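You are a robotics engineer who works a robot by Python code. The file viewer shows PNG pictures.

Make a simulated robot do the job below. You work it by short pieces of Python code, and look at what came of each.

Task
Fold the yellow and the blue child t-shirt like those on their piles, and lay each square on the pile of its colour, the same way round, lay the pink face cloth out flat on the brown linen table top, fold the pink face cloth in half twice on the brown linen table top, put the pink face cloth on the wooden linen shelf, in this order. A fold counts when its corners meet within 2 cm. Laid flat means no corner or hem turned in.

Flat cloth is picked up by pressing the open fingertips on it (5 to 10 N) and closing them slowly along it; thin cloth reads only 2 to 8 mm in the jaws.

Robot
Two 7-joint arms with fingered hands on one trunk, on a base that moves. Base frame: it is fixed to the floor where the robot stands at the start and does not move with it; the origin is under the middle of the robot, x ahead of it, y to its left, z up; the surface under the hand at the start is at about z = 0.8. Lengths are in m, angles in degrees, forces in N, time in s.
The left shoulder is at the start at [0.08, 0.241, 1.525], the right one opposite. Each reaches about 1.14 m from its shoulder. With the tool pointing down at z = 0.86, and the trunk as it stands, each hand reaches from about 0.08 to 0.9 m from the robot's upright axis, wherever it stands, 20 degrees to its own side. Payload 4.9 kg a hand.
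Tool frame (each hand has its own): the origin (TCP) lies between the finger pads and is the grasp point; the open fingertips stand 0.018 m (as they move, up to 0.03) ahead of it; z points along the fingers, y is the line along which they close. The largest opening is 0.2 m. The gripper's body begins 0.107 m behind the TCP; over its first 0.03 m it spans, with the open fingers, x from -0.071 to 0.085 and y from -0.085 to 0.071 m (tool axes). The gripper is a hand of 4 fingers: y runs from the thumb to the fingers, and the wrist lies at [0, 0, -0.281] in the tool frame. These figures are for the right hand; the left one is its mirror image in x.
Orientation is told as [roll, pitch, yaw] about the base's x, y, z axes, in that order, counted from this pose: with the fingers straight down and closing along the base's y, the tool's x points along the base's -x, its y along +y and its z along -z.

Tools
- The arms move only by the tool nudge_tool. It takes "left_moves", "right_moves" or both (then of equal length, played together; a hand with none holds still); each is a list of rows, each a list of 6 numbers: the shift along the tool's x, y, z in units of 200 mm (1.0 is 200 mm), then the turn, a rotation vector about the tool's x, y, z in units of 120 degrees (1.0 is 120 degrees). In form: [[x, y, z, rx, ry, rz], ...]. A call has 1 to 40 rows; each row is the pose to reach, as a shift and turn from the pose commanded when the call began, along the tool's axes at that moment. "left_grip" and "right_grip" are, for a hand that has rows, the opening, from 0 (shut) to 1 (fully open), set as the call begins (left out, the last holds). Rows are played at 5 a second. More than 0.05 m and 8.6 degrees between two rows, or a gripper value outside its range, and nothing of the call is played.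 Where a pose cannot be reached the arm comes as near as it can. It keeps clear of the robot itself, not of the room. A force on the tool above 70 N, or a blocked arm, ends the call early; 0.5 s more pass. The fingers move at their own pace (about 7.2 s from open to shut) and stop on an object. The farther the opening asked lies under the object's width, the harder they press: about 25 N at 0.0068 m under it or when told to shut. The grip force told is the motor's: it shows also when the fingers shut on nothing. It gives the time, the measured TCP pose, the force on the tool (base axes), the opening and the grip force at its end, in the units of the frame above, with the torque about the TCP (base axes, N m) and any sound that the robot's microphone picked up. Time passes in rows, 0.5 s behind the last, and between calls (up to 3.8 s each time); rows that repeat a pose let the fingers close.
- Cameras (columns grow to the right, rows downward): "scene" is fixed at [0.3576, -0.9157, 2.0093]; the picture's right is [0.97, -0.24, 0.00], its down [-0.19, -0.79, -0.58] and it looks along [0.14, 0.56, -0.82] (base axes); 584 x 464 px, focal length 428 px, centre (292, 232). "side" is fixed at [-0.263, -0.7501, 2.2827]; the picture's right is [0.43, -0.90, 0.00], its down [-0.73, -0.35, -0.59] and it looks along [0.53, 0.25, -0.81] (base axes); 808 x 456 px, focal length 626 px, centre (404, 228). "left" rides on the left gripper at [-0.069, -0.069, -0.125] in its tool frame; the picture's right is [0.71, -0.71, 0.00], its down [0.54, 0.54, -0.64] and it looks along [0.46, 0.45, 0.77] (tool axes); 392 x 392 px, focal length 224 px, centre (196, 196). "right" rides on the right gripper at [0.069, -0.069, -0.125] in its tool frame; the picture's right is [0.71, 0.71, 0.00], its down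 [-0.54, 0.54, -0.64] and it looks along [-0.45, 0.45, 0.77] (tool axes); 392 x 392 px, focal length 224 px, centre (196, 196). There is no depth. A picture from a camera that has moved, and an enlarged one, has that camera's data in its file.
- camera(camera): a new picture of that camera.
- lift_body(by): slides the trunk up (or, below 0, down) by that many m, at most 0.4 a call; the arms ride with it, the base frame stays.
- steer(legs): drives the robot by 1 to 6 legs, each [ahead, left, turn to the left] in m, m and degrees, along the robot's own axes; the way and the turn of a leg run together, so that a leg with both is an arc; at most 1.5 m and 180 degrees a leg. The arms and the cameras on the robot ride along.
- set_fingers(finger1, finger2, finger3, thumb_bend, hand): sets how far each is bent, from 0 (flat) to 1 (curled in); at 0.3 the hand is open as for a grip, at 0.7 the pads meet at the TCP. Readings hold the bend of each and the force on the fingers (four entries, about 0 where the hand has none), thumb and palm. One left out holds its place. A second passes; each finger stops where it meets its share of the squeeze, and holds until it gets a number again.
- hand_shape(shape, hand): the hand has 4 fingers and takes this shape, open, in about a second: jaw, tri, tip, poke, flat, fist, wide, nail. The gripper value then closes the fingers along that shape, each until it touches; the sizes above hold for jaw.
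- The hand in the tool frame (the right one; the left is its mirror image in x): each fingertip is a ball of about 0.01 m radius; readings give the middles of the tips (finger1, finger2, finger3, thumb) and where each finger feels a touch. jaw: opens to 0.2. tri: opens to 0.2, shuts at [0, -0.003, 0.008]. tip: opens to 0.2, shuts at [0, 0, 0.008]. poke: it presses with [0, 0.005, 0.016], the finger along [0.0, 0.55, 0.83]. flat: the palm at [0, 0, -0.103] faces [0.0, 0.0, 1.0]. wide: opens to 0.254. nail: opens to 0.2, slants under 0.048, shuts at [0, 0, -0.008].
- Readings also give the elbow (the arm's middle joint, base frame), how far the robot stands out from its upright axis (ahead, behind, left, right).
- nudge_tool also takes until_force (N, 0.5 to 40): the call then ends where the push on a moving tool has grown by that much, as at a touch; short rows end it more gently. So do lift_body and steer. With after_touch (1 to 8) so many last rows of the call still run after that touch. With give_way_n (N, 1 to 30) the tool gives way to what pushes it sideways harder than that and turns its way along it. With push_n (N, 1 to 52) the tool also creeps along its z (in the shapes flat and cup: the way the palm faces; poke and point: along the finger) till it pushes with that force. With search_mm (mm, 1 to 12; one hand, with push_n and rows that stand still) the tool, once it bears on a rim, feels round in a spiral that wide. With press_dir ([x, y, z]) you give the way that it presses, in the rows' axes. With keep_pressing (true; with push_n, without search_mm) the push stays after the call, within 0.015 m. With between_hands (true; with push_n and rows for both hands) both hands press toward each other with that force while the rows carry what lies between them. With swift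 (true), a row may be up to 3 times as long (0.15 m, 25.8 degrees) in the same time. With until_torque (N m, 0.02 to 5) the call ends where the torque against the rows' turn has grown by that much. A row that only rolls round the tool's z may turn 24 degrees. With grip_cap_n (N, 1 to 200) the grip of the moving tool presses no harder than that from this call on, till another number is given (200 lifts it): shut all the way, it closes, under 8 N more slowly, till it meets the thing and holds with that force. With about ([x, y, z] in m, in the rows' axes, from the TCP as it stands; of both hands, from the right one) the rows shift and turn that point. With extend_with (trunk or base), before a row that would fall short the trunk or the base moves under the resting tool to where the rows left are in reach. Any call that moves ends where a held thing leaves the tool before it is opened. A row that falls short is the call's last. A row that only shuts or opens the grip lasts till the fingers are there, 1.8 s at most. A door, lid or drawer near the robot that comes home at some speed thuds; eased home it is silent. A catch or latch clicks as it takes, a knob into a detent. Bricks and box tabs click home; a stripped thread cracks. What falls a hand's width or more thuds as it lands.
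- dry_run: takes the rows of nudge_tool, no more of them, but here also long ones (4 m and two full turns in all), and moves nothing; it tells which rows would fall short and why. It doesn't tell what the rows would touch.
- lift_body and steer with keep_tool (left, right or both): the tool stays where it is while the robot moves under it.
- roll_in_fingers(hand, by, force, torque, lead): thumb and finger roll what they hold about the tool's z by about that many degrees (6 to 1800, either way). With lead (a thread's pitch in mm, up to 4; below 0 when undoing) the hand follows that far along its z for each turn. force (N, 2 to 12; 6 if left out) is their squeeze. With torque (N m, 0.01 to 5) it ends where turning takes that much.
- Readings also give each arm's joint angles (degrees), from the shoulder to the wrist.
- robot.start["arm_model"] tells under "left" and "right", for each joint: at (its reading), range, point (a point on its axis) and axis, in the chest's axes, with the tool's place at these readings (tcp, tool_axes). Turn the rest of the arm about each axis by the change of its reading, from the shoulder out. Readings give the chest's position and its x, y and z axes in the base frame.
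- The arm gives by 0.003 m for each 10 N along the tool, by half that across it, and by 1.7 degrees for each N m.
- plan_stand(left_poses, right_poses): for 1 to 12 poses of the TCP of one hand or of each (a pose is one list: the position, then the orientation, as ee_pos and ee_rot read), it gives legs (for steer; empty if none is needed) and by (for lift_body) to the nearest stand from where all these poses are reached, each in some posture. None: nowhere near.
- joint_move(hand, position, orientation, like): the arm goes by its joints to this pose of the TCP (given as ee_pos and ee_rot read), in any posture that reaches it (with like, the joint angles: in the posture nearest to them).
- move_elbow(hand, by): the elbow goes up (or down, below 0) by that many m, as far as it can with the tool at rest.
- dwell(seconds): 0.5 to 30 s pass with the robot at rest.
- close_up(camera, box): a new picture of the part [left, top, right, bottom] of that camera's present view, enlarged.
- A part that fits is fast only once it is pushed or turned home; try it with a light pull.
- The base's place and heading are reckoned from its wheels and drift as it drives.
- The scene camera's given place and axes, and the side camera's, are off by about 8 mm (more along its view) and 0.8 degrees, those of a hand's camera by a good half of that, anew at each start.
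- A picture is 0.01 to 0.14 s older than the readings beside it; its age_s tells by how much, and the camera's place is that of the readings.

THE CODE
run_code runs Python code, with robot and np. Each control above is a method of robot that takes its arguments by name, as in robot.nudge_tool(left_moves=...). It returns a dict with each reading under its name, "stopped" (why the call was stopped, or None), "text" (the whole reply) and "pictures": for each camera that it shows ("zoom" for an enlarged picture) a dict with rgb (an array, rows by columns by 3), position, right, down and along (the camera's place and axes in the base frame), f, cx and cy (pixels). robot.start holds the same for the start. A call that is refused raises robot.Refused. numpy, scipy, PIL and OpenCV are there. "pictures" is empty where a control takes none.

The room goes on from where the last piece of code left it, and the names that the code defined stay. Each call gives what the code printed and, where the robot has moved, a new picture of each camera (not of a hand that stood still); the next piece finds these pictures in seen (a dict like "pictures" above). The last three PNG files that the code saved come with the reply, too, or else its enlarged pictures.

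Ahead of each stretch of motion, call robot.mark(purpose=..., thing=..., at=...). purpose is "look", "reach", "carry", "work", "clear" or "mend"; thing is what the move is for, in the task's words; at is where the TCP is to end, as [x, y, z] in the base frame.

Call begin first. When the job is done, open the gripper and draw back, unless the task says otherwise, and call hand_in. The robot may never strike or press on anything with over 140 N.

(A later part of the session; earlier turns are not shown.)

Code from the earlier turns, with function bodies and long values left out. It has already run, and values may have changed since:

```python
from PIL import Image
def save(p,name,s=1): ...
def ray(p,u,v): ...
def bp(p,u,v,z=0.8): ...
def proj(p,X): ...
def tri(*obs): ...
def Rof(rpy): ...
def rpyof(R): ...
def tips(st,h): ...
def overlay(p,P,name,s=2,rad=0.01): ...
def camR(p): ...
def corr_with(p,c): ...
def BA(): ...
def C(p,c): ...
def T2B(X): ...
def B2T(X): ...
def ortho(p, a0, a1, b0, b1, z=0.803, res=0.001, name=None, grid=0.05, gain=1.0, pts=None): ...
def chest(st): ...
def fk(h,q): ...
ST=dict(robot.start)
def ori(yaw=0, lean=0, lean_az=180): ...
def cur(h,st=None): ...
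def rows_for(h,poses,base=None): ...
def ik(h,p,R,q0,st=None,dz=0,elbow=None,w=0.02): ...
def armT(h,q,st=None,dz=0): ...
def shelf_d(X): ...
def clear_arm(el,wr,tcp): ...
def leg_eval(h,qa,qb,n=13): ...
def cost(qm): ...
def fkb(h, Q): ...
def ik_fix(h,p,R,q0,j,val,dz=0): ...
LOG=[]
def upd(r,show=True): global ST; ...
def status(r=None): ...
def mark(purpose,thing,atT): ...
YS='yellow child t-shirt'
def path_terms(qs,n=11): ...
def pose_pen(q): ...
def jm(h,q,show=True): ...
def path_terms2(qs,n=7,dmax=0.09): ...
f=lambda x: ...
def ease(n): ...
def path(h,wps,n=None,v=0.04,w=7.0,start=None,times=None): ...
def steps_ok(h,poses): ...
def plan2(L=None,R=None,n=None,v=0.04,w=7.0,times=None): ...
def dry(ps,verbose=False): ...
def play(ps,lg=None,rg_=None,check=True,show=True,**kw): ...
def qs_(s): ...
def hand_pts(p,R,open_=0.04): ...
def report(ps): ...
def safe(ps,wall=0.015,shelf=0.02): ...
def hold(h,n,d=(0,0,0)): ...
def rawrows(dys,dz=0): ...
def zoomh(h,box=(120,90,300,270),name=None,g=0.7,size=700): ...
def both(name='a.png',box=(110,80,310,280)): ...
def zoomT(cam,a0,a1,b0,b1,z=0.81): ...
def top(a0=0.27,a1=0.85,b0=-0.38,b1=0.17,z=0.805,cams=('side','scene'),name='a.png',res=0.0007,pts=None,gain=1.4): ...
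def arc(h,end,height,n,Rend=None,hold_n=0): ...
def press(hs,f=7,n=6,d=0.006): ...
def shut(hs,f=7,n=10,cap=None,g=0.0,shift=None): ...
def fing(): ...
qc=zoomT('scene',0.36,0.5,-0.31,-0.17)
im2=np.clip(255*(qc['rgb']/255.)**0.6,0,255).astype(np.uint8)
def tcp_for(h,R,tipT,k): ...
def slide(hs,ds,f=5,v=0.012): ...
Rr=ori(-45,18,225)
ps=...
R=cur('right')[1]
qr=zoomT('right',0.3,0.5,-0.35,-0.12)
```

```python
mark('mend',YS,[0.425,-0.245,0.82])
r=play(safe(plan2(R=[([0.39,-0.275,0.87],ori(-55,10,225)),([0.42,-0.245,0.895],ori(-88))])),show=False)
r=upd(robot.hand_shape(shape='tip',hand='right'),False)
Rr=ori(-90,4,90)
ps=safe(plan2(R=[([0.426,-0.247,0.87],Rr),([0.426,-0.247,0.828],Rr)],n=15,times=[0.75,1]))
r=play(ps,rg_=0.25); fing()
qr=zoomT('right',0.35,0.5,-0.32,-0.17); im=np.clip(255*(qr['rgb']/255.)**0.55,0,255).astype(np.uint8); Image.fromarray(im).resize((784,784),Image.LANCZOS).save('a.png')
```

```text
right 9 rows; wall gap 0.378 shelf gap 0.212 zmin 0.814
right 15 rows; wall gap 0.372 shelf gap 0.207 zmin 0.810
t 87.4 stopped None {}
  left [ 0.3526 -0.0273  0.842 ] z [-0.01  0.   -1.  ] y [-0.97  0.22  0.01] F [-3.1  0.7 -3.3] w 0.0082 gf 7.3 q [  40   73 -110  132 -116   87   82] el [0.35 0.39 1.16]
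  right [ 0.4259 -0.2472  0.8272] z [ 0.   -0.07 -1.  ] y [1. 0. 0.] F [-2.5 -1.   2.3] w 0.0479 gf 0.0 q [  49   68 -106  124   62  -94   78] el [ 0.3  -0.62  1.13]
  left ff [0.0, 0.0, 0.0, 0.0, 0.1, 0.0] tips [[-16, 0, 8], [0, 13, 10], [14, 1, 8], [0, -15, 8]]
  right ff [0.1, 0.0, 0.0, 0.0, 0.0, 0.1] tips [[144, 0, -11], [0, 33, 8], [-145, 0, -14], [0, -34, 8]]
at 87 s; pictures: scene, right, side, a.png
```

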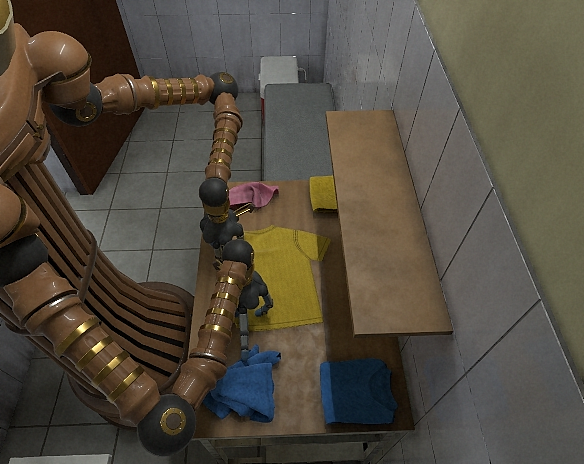

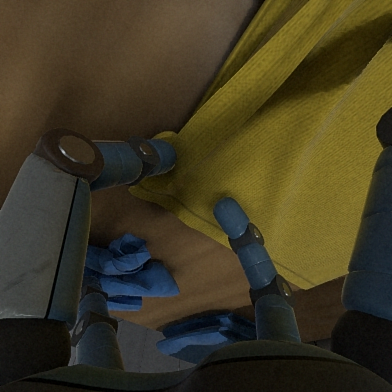

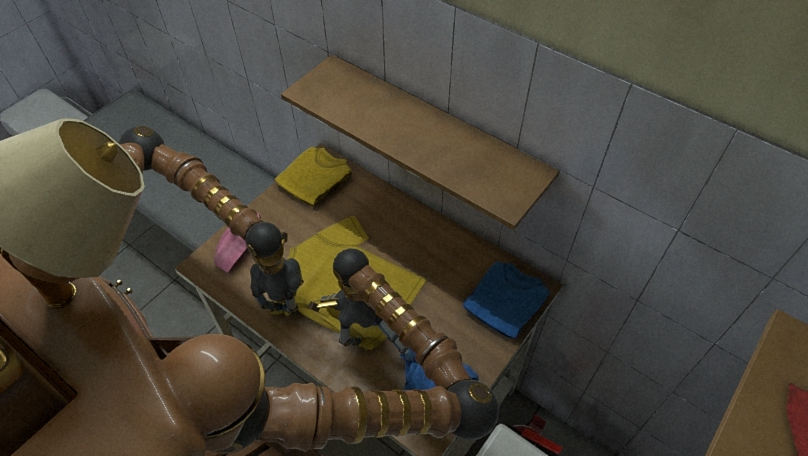

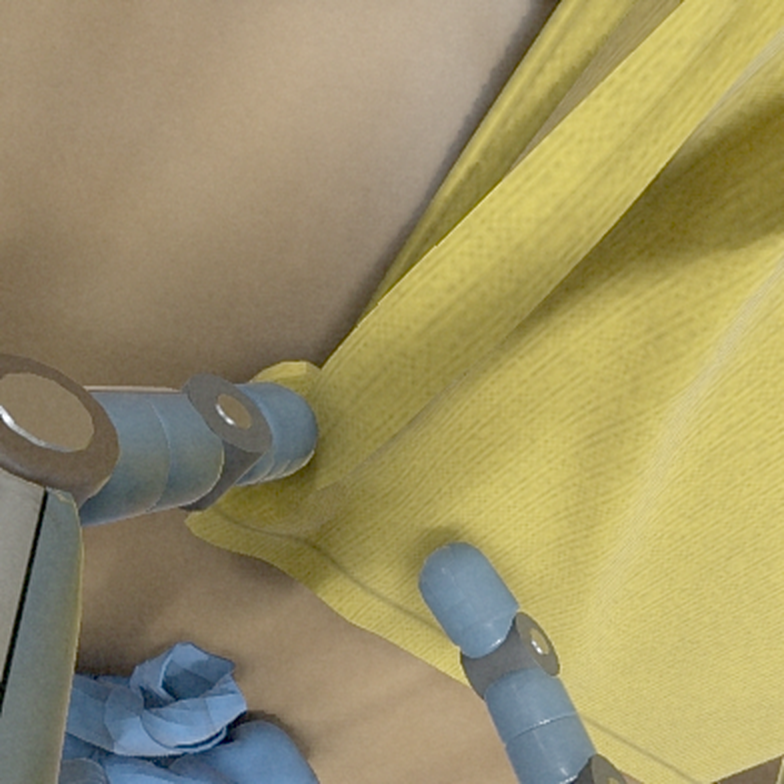

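```python
r=press(['right'],f=8,n=7)
r=shut(['right'],f=8,n=14,cap=7); fing()
im0=zoomh('right',(110,80,290,260),g=0.55)[0]
p,R=cur('right')
r=play({'right':[(p+[0,0,d],R) for d in (0.003,0.006,0.01,0.014,0.018,0.022,0.024,0.024,0.024)]},check=False); fing()
Image.fromarray(np.hstack([im0,zoomh('right',(110,80,290,260),g=0.55)[0]])).save('a.png')
q=zoomT('scene',0.35,0.5,-0.32,-0.17,z=0.82); im=np.clip(255*(q['rgb']/255.)**0.6,0,255).astype(np.uint8); Image.fromarray(im).save('b.png')
```

```text
t 88.9 stopped None {}
  left [ 0.3525 -0.0273  0.842 ] z [-0.01  0.   -1.  ] y [-0.97  0.22  0.01] F [-3.2  0.6 -3.4] w 0.0082 gf 7.3 q [  40   73 -110  132 -116   87   82] el [0.35 0.39 1.16]
  right [ 0.4258 -0.2473  0.8209] z [ 0.   -0.07 -1.  ] y [1. 0. 0.] F [-3.2 -0.9  7.5] w 0.0502 gf 0.1 q [  49   67 -106  124   61  -94   78] el [ 0.3  -0.62  1.12]
t 93.9 stopped None {}
  left [ 0.3525 -0.0273  0.8421] z [-0.01  0.   -1.  ] y [-0.97  0.22  0.01] F [-3.2  0.5 -3.4] w 0.0082 gf 6.7 q [  40   73 -110  132 -116   87   82] el [0.35 0.39 1.16]
  right [ 0.4262 -0.2467  0.8229] z [ 0.   -0.07 -1.  ] y [1. 0. 0.] F [-3.  -0.6  7.9] w 0.0 gf 7.1 q [  49   67 -106  124   61  -94   78] el [ 0.3  -0.62  1.12]
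  left ff [0.0, 0.0, 0.0, 0.0, 0.0, 0.0] tips [[-16, 0, 8], [0, 13, 10], [14, 1, 8], [0, -14, 8]]
  right ff [0.1, 0.0, 0.0, 0.1, 0.0, 0.0] tips [[119, 0, 5], [0, 9, 10], [-116, 0, 6], [0, -14, 10]]
t 95.8 stopped None {}
  left [ 0.3526 -0.0273  0.8421] z [-0.01  0.   -1.  ] y [-0.97  0.22  0.01] F [-3.2  0.8 -3.4] w 0.0082 gf 6.9 q [  40   73 -110  132 -116   87   82] el [0.35 0.39 1.16]
  right [ 0.4258 -0.2472  0.8445] z [ 0.   -0.07 -1.  ] y [1. 0. 0.] F [-1.9 -1.3 -2. ] w 0.0 gf 7.6 q [  49   68 -104  125   63  -96   79] el [ 0.3  -0.62  1.13]
  left ff [0.0, 0.0, 0.0, 0.1, 0.0, 0.0] tips [[-16, 0, 8], [0, 13, 10], [14, 1, 8], [0, -14, 8]]
  right ff [0.0, 0.0, 0.1, 0.1, 0.0, 0.0] tips [[116, 0, 7], [0, 9, 10], [-116, 0, 6], [0, -14, 10]]
at 96 s; pictures: scene, right, side, a.png, b.png
```

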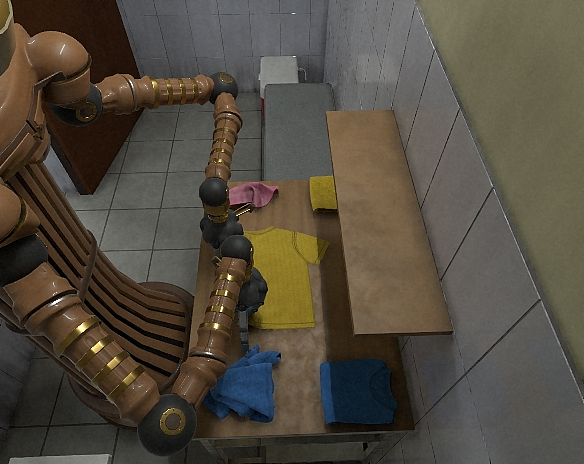

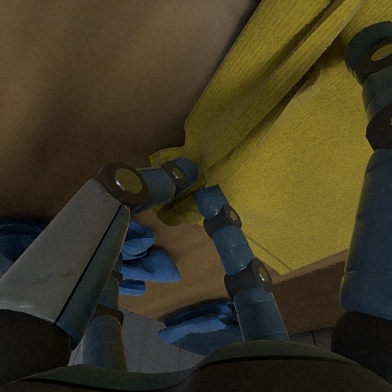

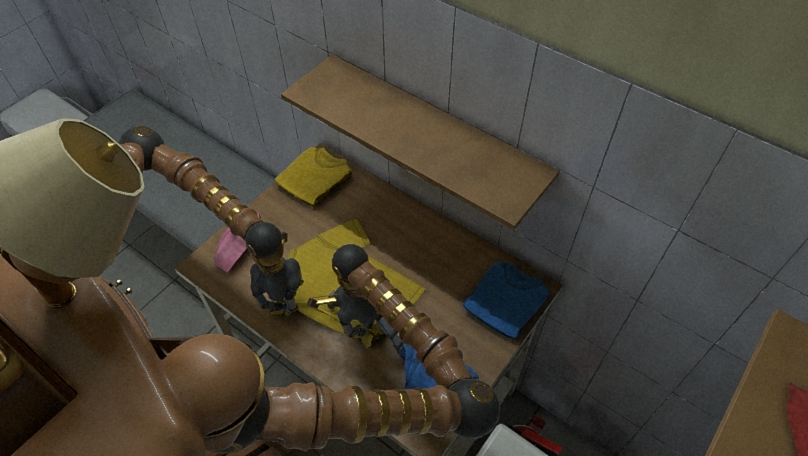

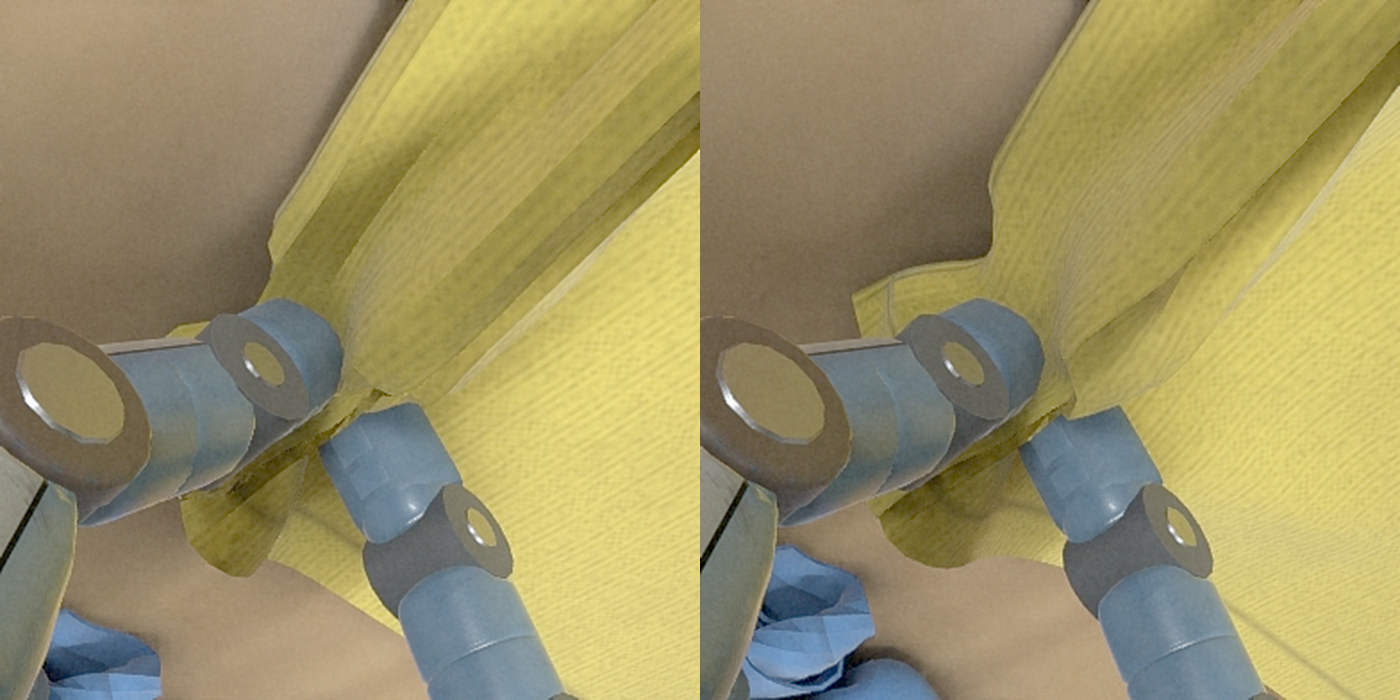

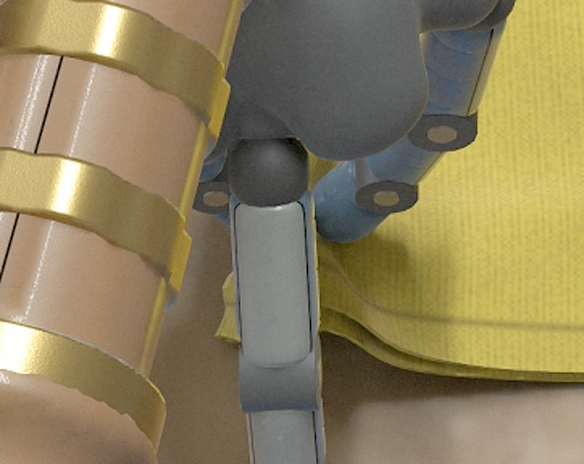

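```python
mark('mend',YS,[0.36,-0.02,0.90])
ps=safe(plan2(L=[([0.385,-0.02,0.90],ori(77))],R=[([0.445,-0.255,0.90],ori(-90))],n=6))
r=play(ps); 
r=upd(robot.dwell(seconds=0.8)); fing(); both('a.png',box=(40,20,360,340)); qs=top(a0=0.25,a1=0.8,name='b.png')
```

```text
left 6 rows; wall gap 0.386 shelf gap 0.245 zmin 0.831
right 6 rows; wall gap 0.353 shelf gap 0.187 zmin 0.833
t 97.5 stopped None {}
  left [ 0.3832 -0.0215  0.8978] z [ 0. -0. -1.] y [-0.97  0.22 -0.  ] F [ -7.4  -1.6 -12.5] w 0.0076 gf 6.7 q [  41   78 -103  132 -108   89   80] el [0.36 0.39 1.2 ]
  right [ 0.4439 -0.2549  0.8979] z [-0.01  0.   -1.  ] y [ 1.   -0.   -0.01] F [-4.8  0.5 -6.1] w 0.0 gf 6.6 q [ 51  71 -97 126  70 -96  76] el [ 0.3  -0.64  1.15]
t 98.3 stopped None {}
  left [ 0.3832 -0.0213  0.8977] z [ 0. -0. -1.] y [-0.97  0.22 -0.  ] F [ -7.3  -1.6 -12.5] w 0.0076 gf 6.5 q [  41   78 -103  132 -108   89   80] el [0.36 0.39 1.2 ]
  right [ 0.4439 -0.2548  0.8978] z [-0.01  0.   -1.  ] y [ 1.   -0.   -0.01] F [-4.8  0.4 -6.1] w 0.0 gf 7.0 q [ 51  71 -97 126  70 -96  76] el [ 0.3  -0.64  1.15]
  left ff [0.1, 0.1, 0.1, 0.1, 0.0, 0.0] tips [[-14, 3, 8], [3, 12, 10], [14, 2, 7], [0, -12, 7]]
  right ff [0.0, 0.1, 0.0, 0.1, 0.0, 0.0] tips [[116, 0, 7], [1, 6, 9], [-116, 0, 6], [0, -15, 11]]
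at 98 s; pictures: scene, right, left, side, a.png, b.png
```

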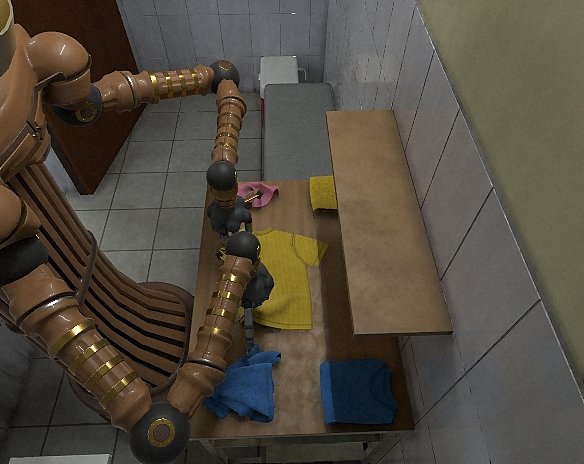

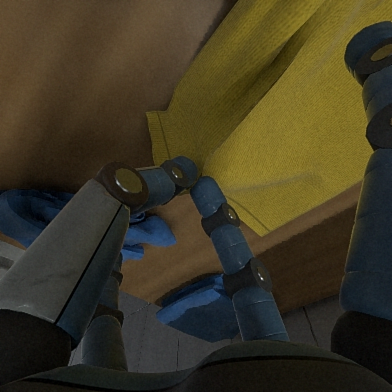

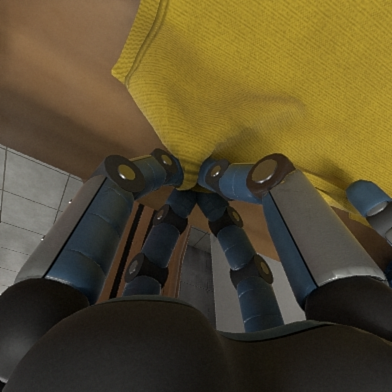

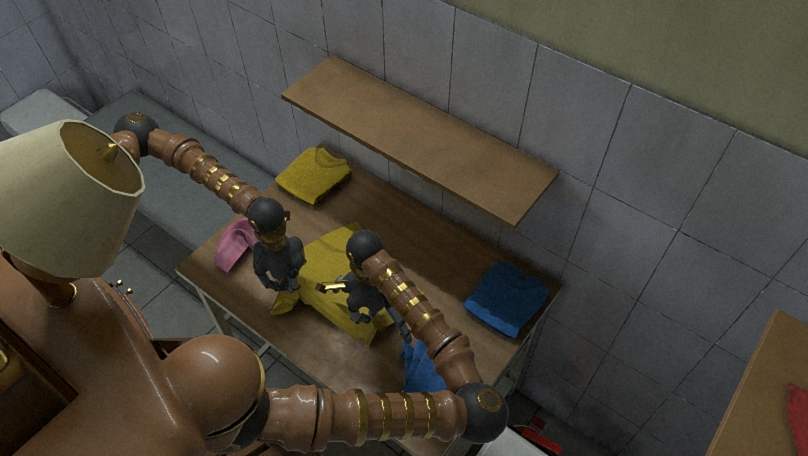

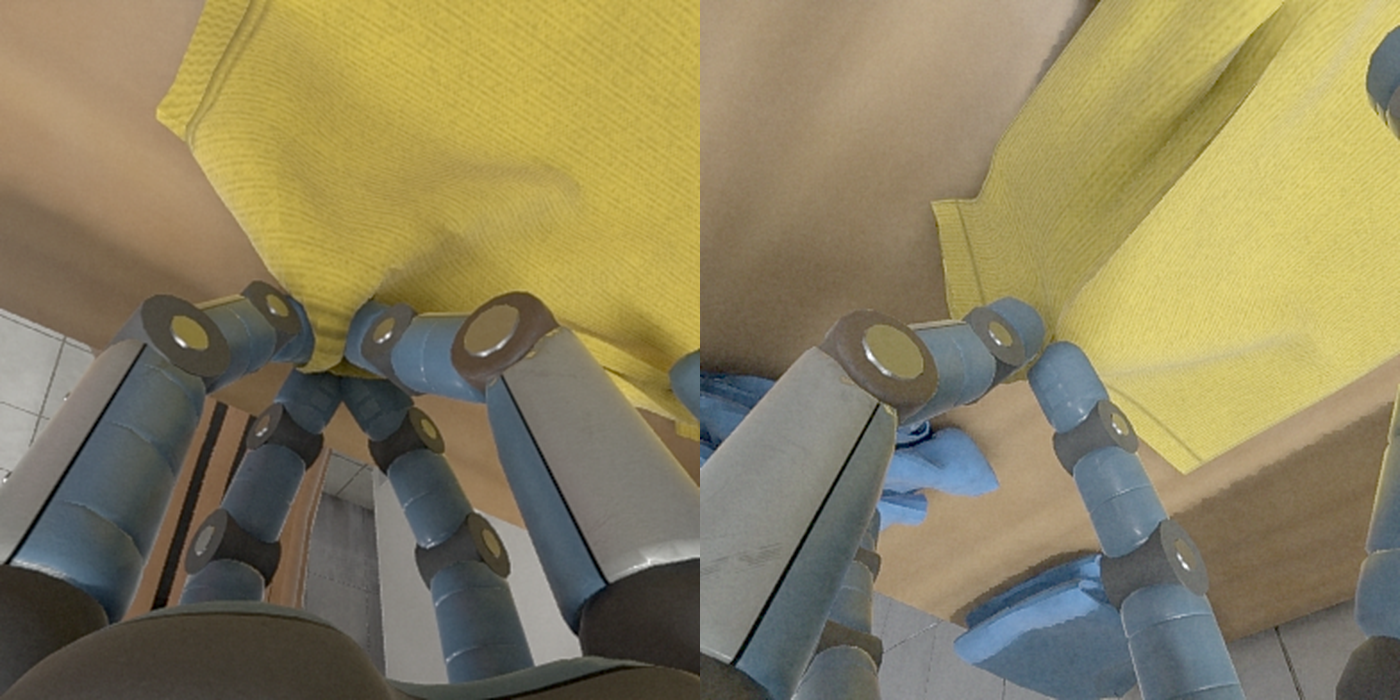

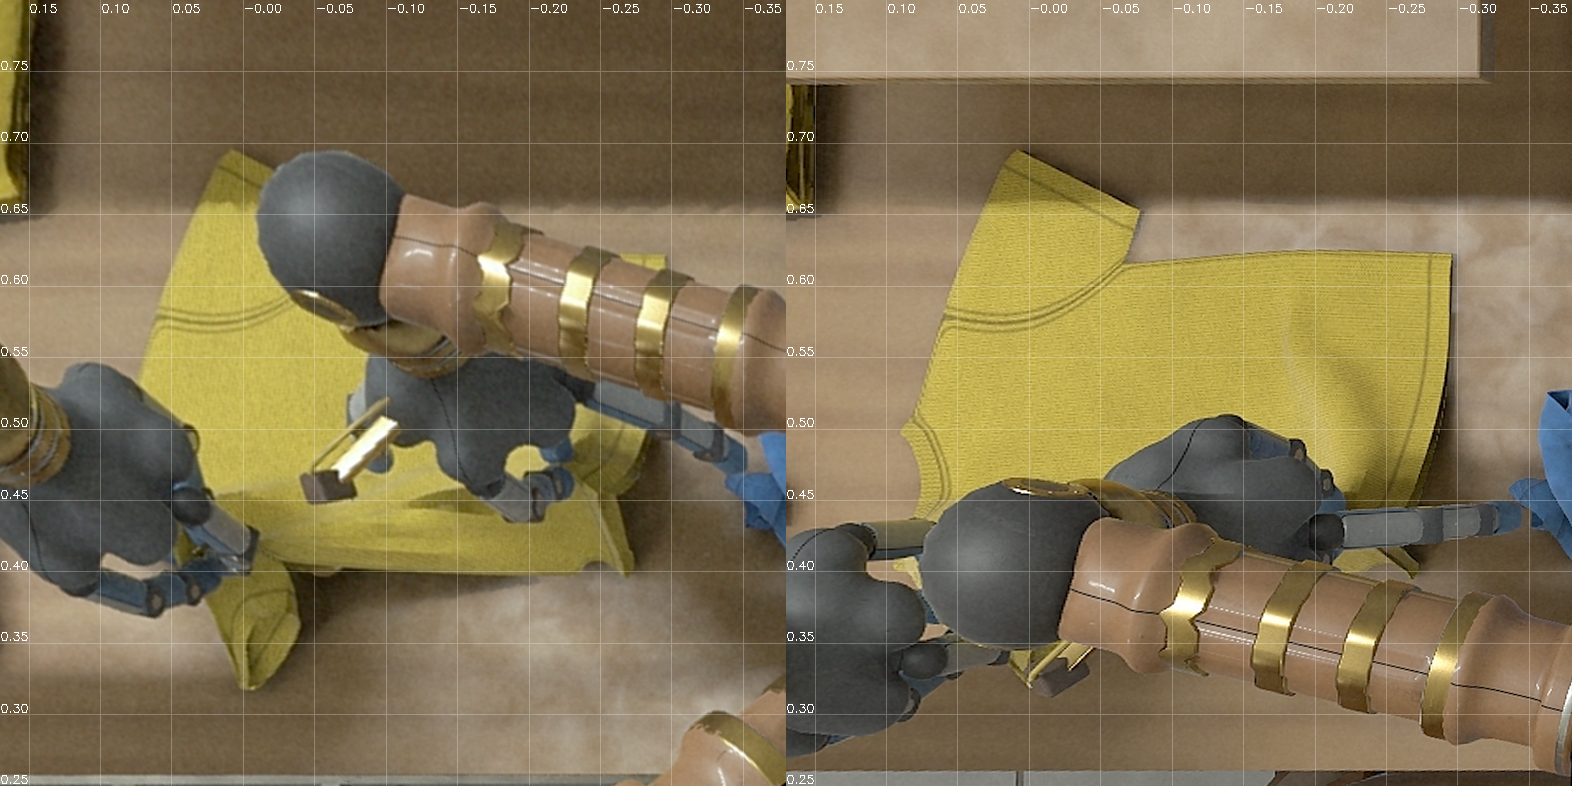

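```python
def zshow(cam,a0,a1,b0,b1,z=0.81,g=0.6,w=800):
    q=zoomT(cam,a0,a1,b0,b1,z); im=np.clip(255*(q['rgb']/255.)**g,0,255).astype(np.uint8)
    return np.array(Image.fromarray(im).resize((w,int(w*im.shape[0]/im.shape[1])),Image.LANCZOS)),q
def stack(ims,name):
    H=max(i.shape[0] for i in ims); Image.fromarray(np.hstack([np.pad(i,((0,H-i.shape[0]),(0,0),(0,0))) for i in ims])).save(name)
a,qa=zshow('side',0.29,0.40,-0.06,0.05); b,qb=zshow('side',0.37,0.48,-0.30,-0.19); stack([a,b],'a.png')
a,qc=zshow('scene',0.29,0.40,-0.06,0.05); b,qd=zshow('scene',0.37,0.48,-0.30,-0.19); stack([a,b],'b.png')
zoomh('right',(120,80,220,180),name='c.png',g=0.5);
```

```text
at 98 s; pictures: a.png, b.png, c.png
```

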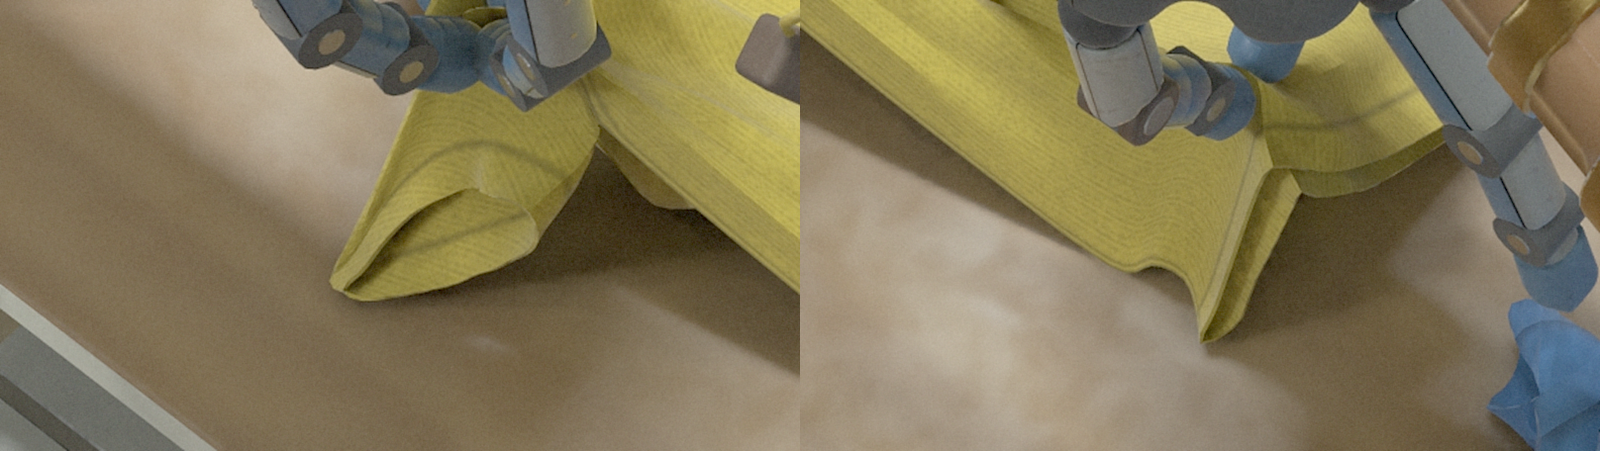

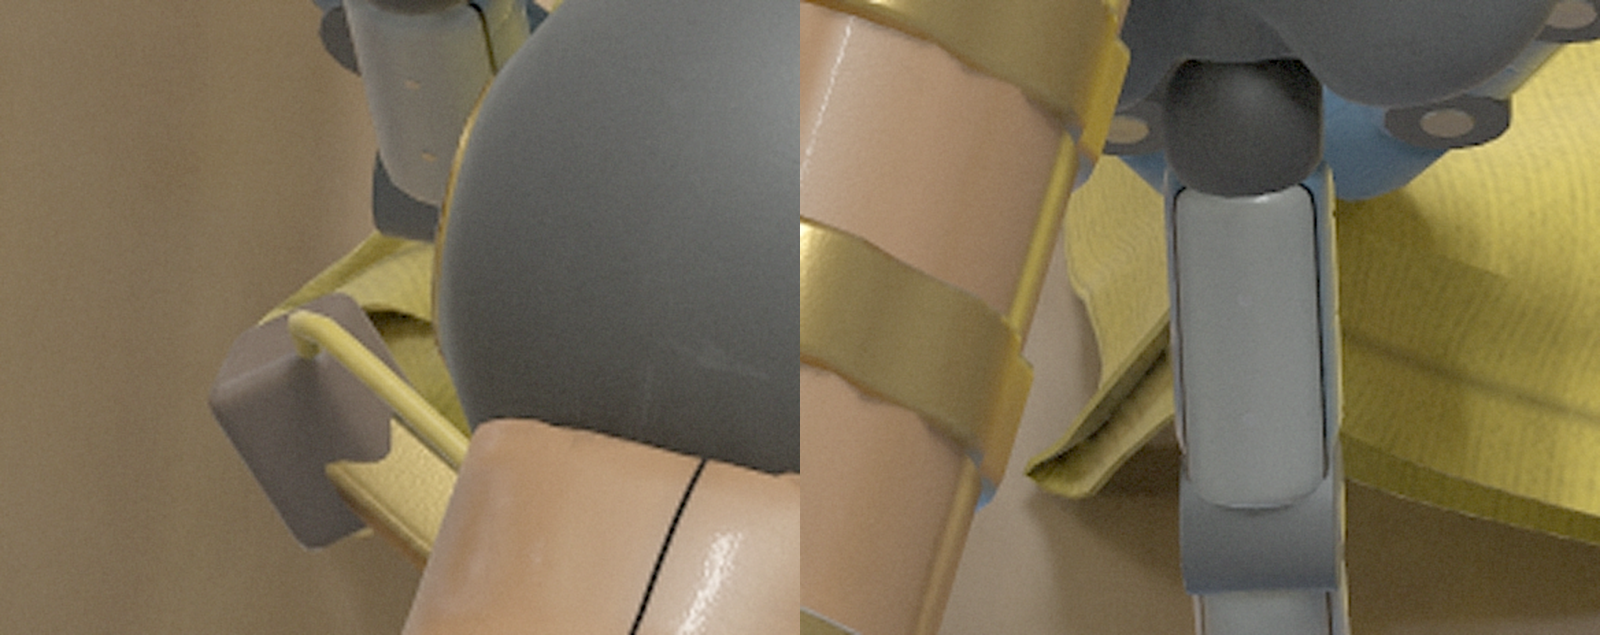

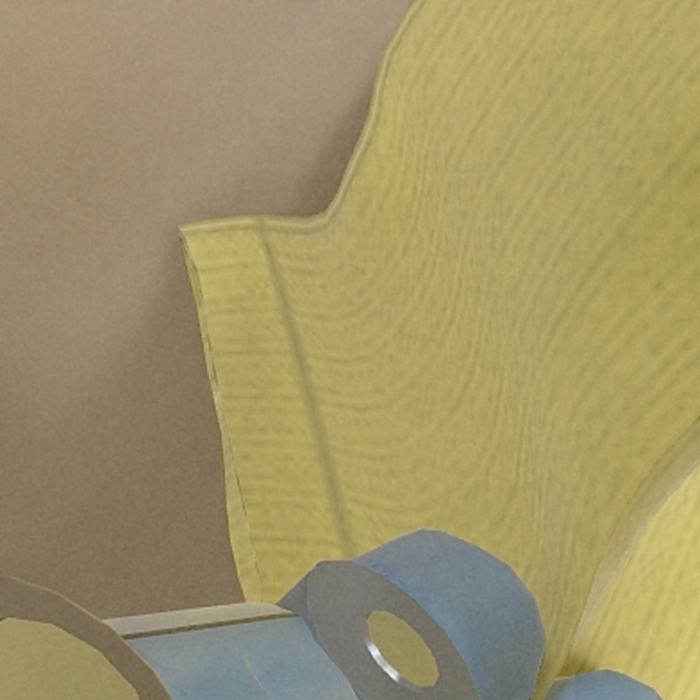

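```python
im,qr=zoomh('right',(120,80,220,180),g=0.5); qr=C(qr,'right')
s=392/700
X,e=tri((qr,180*s,228*s),(qb,406*808/800,343*808/800),(qd,230*584/800,472*584/800)); print('hem corner',B2T(X),e)
X,e=tri((qr,328*s,215*s),(qb,352*808/800,266*808/800)); print('kink',B2T(X),e)
for z in (0.8,0.81,0.82,0.83): print(z,B2T(bp(qa,333*808/800,287*808/800,z)),B2T(bp(qa,360*808/800,300*808/800,z)))
for l in LOG[-16:]: print(l['t'],B2T(l['left_ee_pos']).round(3),B2T(l['left_wrist_force']).round(1),B2T(l['right_ee_pos']).round(3),B2T(l['right_wrist_force']).round(1),l['left_moment'],l['right_moment'])
```

```text
hem corner [ 0.39388383 -0.27069706  0.8089    ] [0.0021, 0.0005, 0.0019]
kink [ 0.39985376 -0.24859095  0.828     ] [0.0022, 0.0022]
0.8 [0.31874974 0.00204923 0.8       ] [ 0.32052098 -0.00761754  0.8       ]
0.81 [ 0.31594535 -0.00328795  0.81      ] [ 0.31770465 -0.01288956  0.81      ]
0.82 [ 0.31314096 -0.00862513  0.82      ] [ 0.31488832 -0.01816157  0.82      ]
0.83 [ 0.31033657 -0.01396231  0.83      ] [ 0.31207199 -0.02343359  0.83      ]
63.8 [ 0.36  -0.027  0.875] [ 0.2  0.1 -0.4] [ 0.429 -0.244  0.87 ] [-0.3  0.  -0.1] [0.12, 0.08, 0.06] [0.06, 0.18, -0.22]
65.9 [ 0.354 -0.028  0.828] [-0.1  0.5  1. ] [ 0.43  -0.244  0.87 ] [-0.2  0.1 -0.1] [-0.04, 0.04, 0.08] [0.07, 0.2, -0.22]
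67.6 [ 0.354 -0.028  0.82 ] [-0.5  0.9  7.6] [ 0.429 -0.245  0.87 ] [-0.2  0.1 -0.1] [-0.29, -0.1, 0.13] [0.07, 0.19, -0.23]
74.1 [ 0.353 -0.028  0.821] [-1.8 -0.6  7.2] [ 0.429 -0.245  0.87 ] [-0.3  0.  -0.1] [0.38, -0.09, 0.04] [0.06, 0.18, -0.22]
76.0 [ 0.353 -0.027  0.842] [-3.6  0.9 -3.3] [ 0.43  -0.244  0.87 ] [-0.2  0.1 -0.2] [-0.01, -0.24, 0.0] [0.07, 0.2, -0.21]
77.4 [ 0.353 -0.027  0.842] [-3.2  0.5 -3.3] [ 0.431 -0.24   0.837] [-2.3 -0.3  1.4] [0.09, -0.15, 0.01] [0.08, -0.07, -0.21]
78.6 [ 0.353 -0.027  0.842] [-3.   0.6 -3.2] [ 0.432 -0.24   0.834] [-1.7 -1.   2.2] [0.04, -0.13, 0.01] [0.2, -0.16, 0.0]
80.7 [ 0.353 -0.027  0.842] [-3.   0.6 -3.2] [ 0.387 -0.28   0.832] [0.4 3.1 4.5] [0.07, -0.13, 0.01] [-0.29, 0.18, -0.18]
83.0 [ 0.353 -0.027  0.842] [-3.2  0.6 -3.4] [ 0.419 -0.245  0.894] [-1.2 -0.1 -0.6] [0.05, -0.16, 0.02] [0.1, 0.04, -0.26]
83.9 [ 0.353 -0.027  0.842] [-3.2  0.6 -3.5] [ 0.42  -0.245  0.894] [-1.3 -0.4 -0.6] [0.07, -0.15, 0.01] [0.11, 0.0, -0.29]
87.4 [ 0.353 -0.027  0.842] [-3.1  0.7 -3.3] [ 0.426 -0.247  0.827] [-2.5 -1.   2.3] [0.04, -0.16, 0.02] [0.27, -0.45, -0.09]
88.9 [ 0.353 -0.027  0.842] [-3.2  0.6 -3.4] [ 0.426 -0.247  0.821] [-3.2 -0.9  7.5] [0.06, -0.17, 0.01] [0.23, -0.5, 0.03]
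93.9 [ 0.353 -0.027  0.842] [-3.2  0.5 -3.4] [ 0.426 -0.247  0.823] [-3.  -0.6  7.9] [0.06, -0.13, 0.0] [0.37, -0.39, -0.13]
95.8 [ 0.353 -0.027  0.842] [-3.2  0.8 -3.4] [ 0.426 -0.247  0.844] [-1.9 -1.3 -2. ] [0.04, -0.13, 0.01] [0.26, -0.33, -0.13]
97.5 [ 0.383 -0.021  0.898] [ -7.4  -1.6 -12.5] [ 0.444 -0.255  0.898] [-4.8  0.5 -6.1] [-0.06, -0.07, 0.05] [0.06, -0.08, -0.29]
98.3 [ 0.383 -0.021  0.898] [ -7.3  -1.6 -12.5] [ 0.444 -0.255  0.898] [-4.8  0.4 -6.1] [-0.05, -0.03, 0.05] [0.07, -0.07, -0.3]
at 98 s; pictures: 194_zoom.png
```

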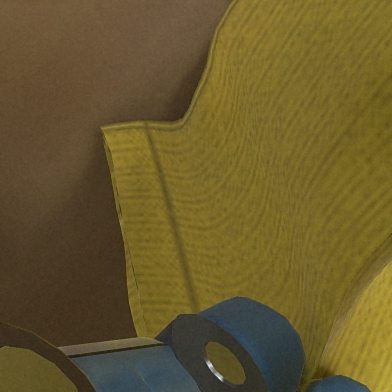

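```python
mark('mend',YS,[0.48,-0.255,0.83])
ps=safe(plan2(L=[([0.375,-0.02,0.85],ori(77))],R=[([0.462,-0.255,0.86],ori(-90)),([0.478,-0.255,0.832],ori(-90))],n=8))
r=play(ps)
for a_ in (0.49,0.50,0.51):
    r=play({'right':path('right',[([a_,-0.255,0.832],ori(-90))],n=3)},check=False)
    if np.linalg.norm(ST['right_wrist_force'])>8 or r['stopped']: break
a,qb=zshow('side',0.37,0.52,-0.31,-0.17); stack([a,zoomh('right',(80,40,260,220),g=0.5)[0]],'a.png'); fing()
```

```text
left 8 rows; wall gap 0.389 shelf gap 0.250 zmin 0.832
right 8 rows; wall gap 0.320 shelf gap 0.165 zmin 0.814
t 100.3 stopped None {}
  left [ 0.3771 -0.02    0.8533] z [ 0.01  0.   -1.  ] y [-0.97  0.22 -0.01] F [-0.1 -2.7 -0.2] w 0.0078 gf 6.7 q [  41   75 -108  130 -114   87   80] el [0.35 0.39 1.18]
  right [ 0.4791 -0.255   0.8339] z [ 0.01 -0.   -1.  ] y [ 1.   -0.    0.01] F [-1.3  0.   1.9] w 0.0 gf 6.9 q [  50   68 -102  118   64  -91   70] el [ 0.3  -0.63  1.13]
t 101.3 stopped None {}
  left [ 0.3773 -0.0198  0.8534] z [ 0.01  0.   -1.  ] y [-0.97  0.22 -0.01] F [ 0.2 -3.2 -0.2] w 0.0078 gf 6.5 q [  41   75 -108  130 -114   87   79] el [0.35 0.39 1.18]
  right [ 0.4889 -0.2548  0.8321] z [-0.  0. -1.] y [ 1.  0. -0.] F [-6.7 -0.7  1.1] w 0.0 gf 7.3 q [  49   68 -101  116   65  -90   68] el [ 0.3  -0.63  1.13]
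t 102.2 stopped None {}
  left [ 0.3772 -0.0198  0.8535] z [ 0.01  0.   -1.  ] y [-0.97  0.22 -0.01] F [ 0.4 -3.5 -0.5] w 0.0078 gf 7.0 q [  41   75 -108  130 -114   87   79] el [0.35 0.39 1.18]
  right [ 0.4979 -0.2553  0.8316] z [-0.01  0.   -1.  ] y [ 1.    0.01 -0.01] F [-11.    0.3   0.3] w 0.0 gf 7.2 q [  49   68 -100  114   66  -90   67] el [ 0.3  -0.62  1.13]
  left ff [0.0, 0.0, 0.1, 0.1, 0.1, 0.0] tips [[-15, 0, 8], [2, 11, 9], [14, 2, 7], [0, -12, 7]]
  right ff [0.0, 0.0, 0.0, 0.1, 0.1, 0.1] tips [[116, 0, 7], [1, 5, 9], [-116, 0, 6], [0, -15, 11]]
at 102 s; pictures: scene, right, left, side, a.png
```

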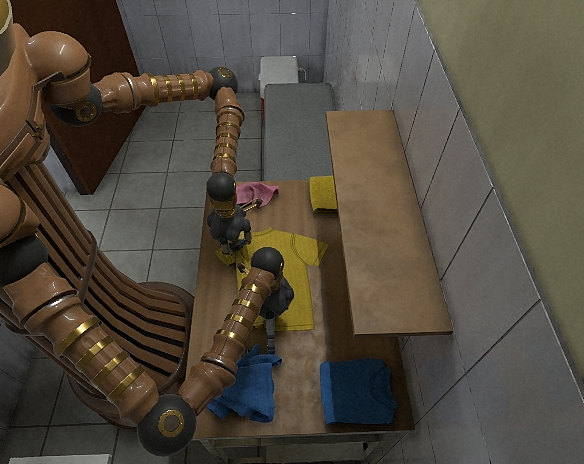

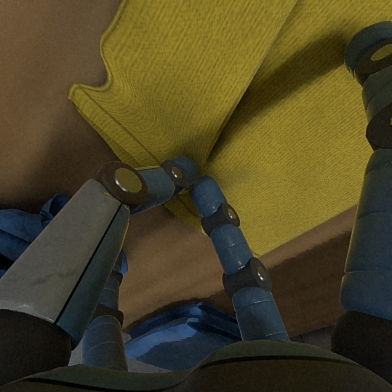

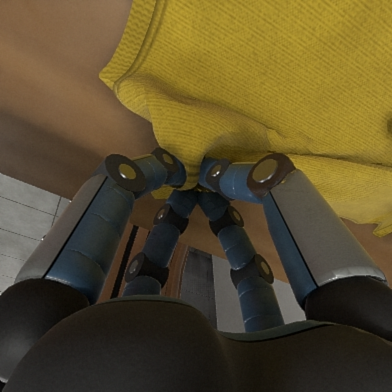

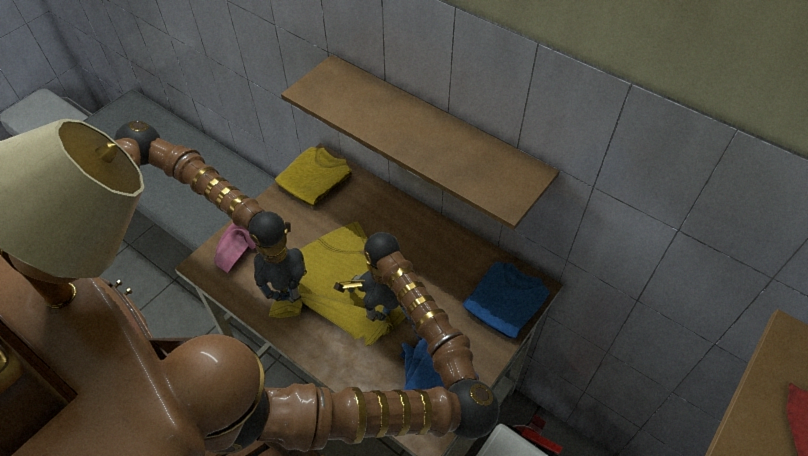

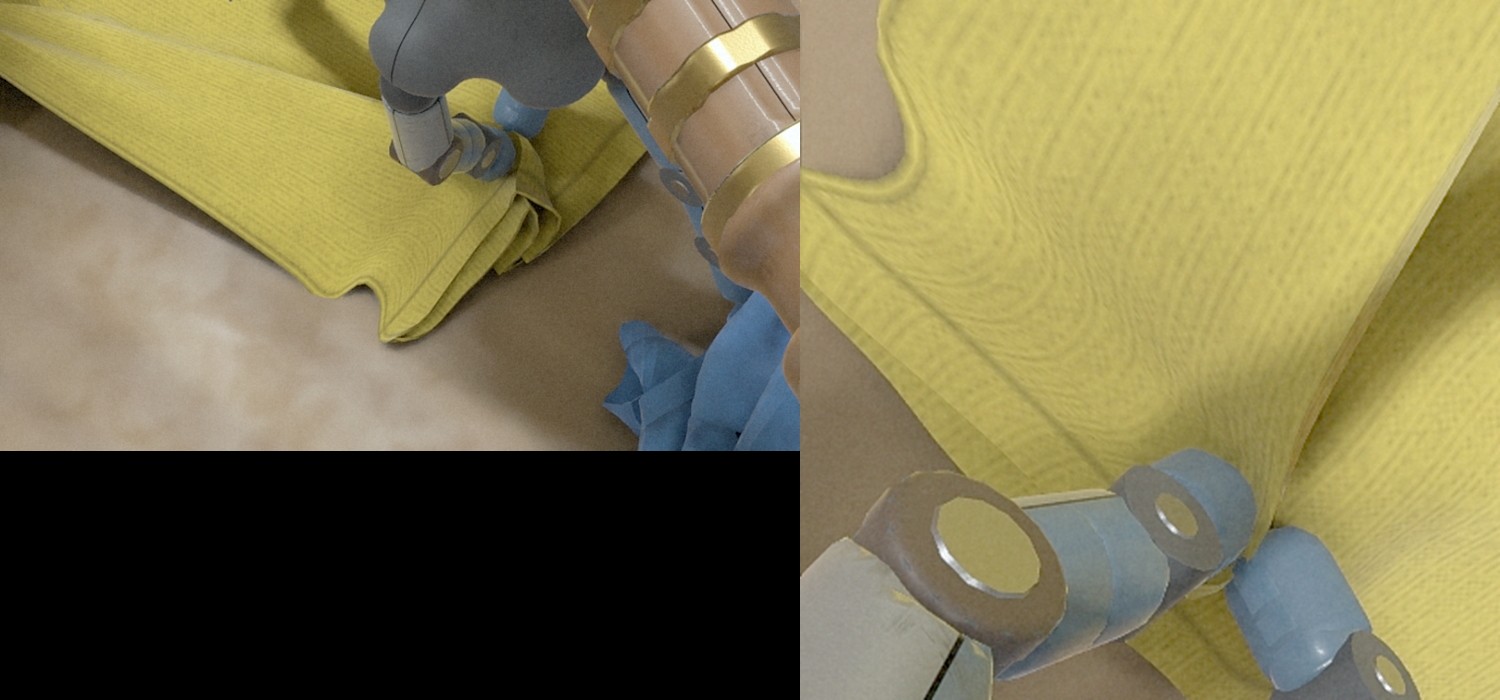

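```python
im,qr=zoomh('right',(50,35,140,125),g=0.5,size=800); qr=C(qr,'right')
a,qb=zshow('side',0.38,0.44,-0.29,-0.22); b,qd=zshow('scene',0.38,0.44,-0.29,-0.22)
Image.fromarray(im).save('a.png'); stack([a,b],'b.png')
a,qa=zshow('side',0.30,0.37,-0.05,0.02); b,qc=zshow('scene',0.30,0.37,-0.05,0.02); stack([a,b],'c.png')
```

```text
at 102 s; pictures: a.png, b.png, c.png
```

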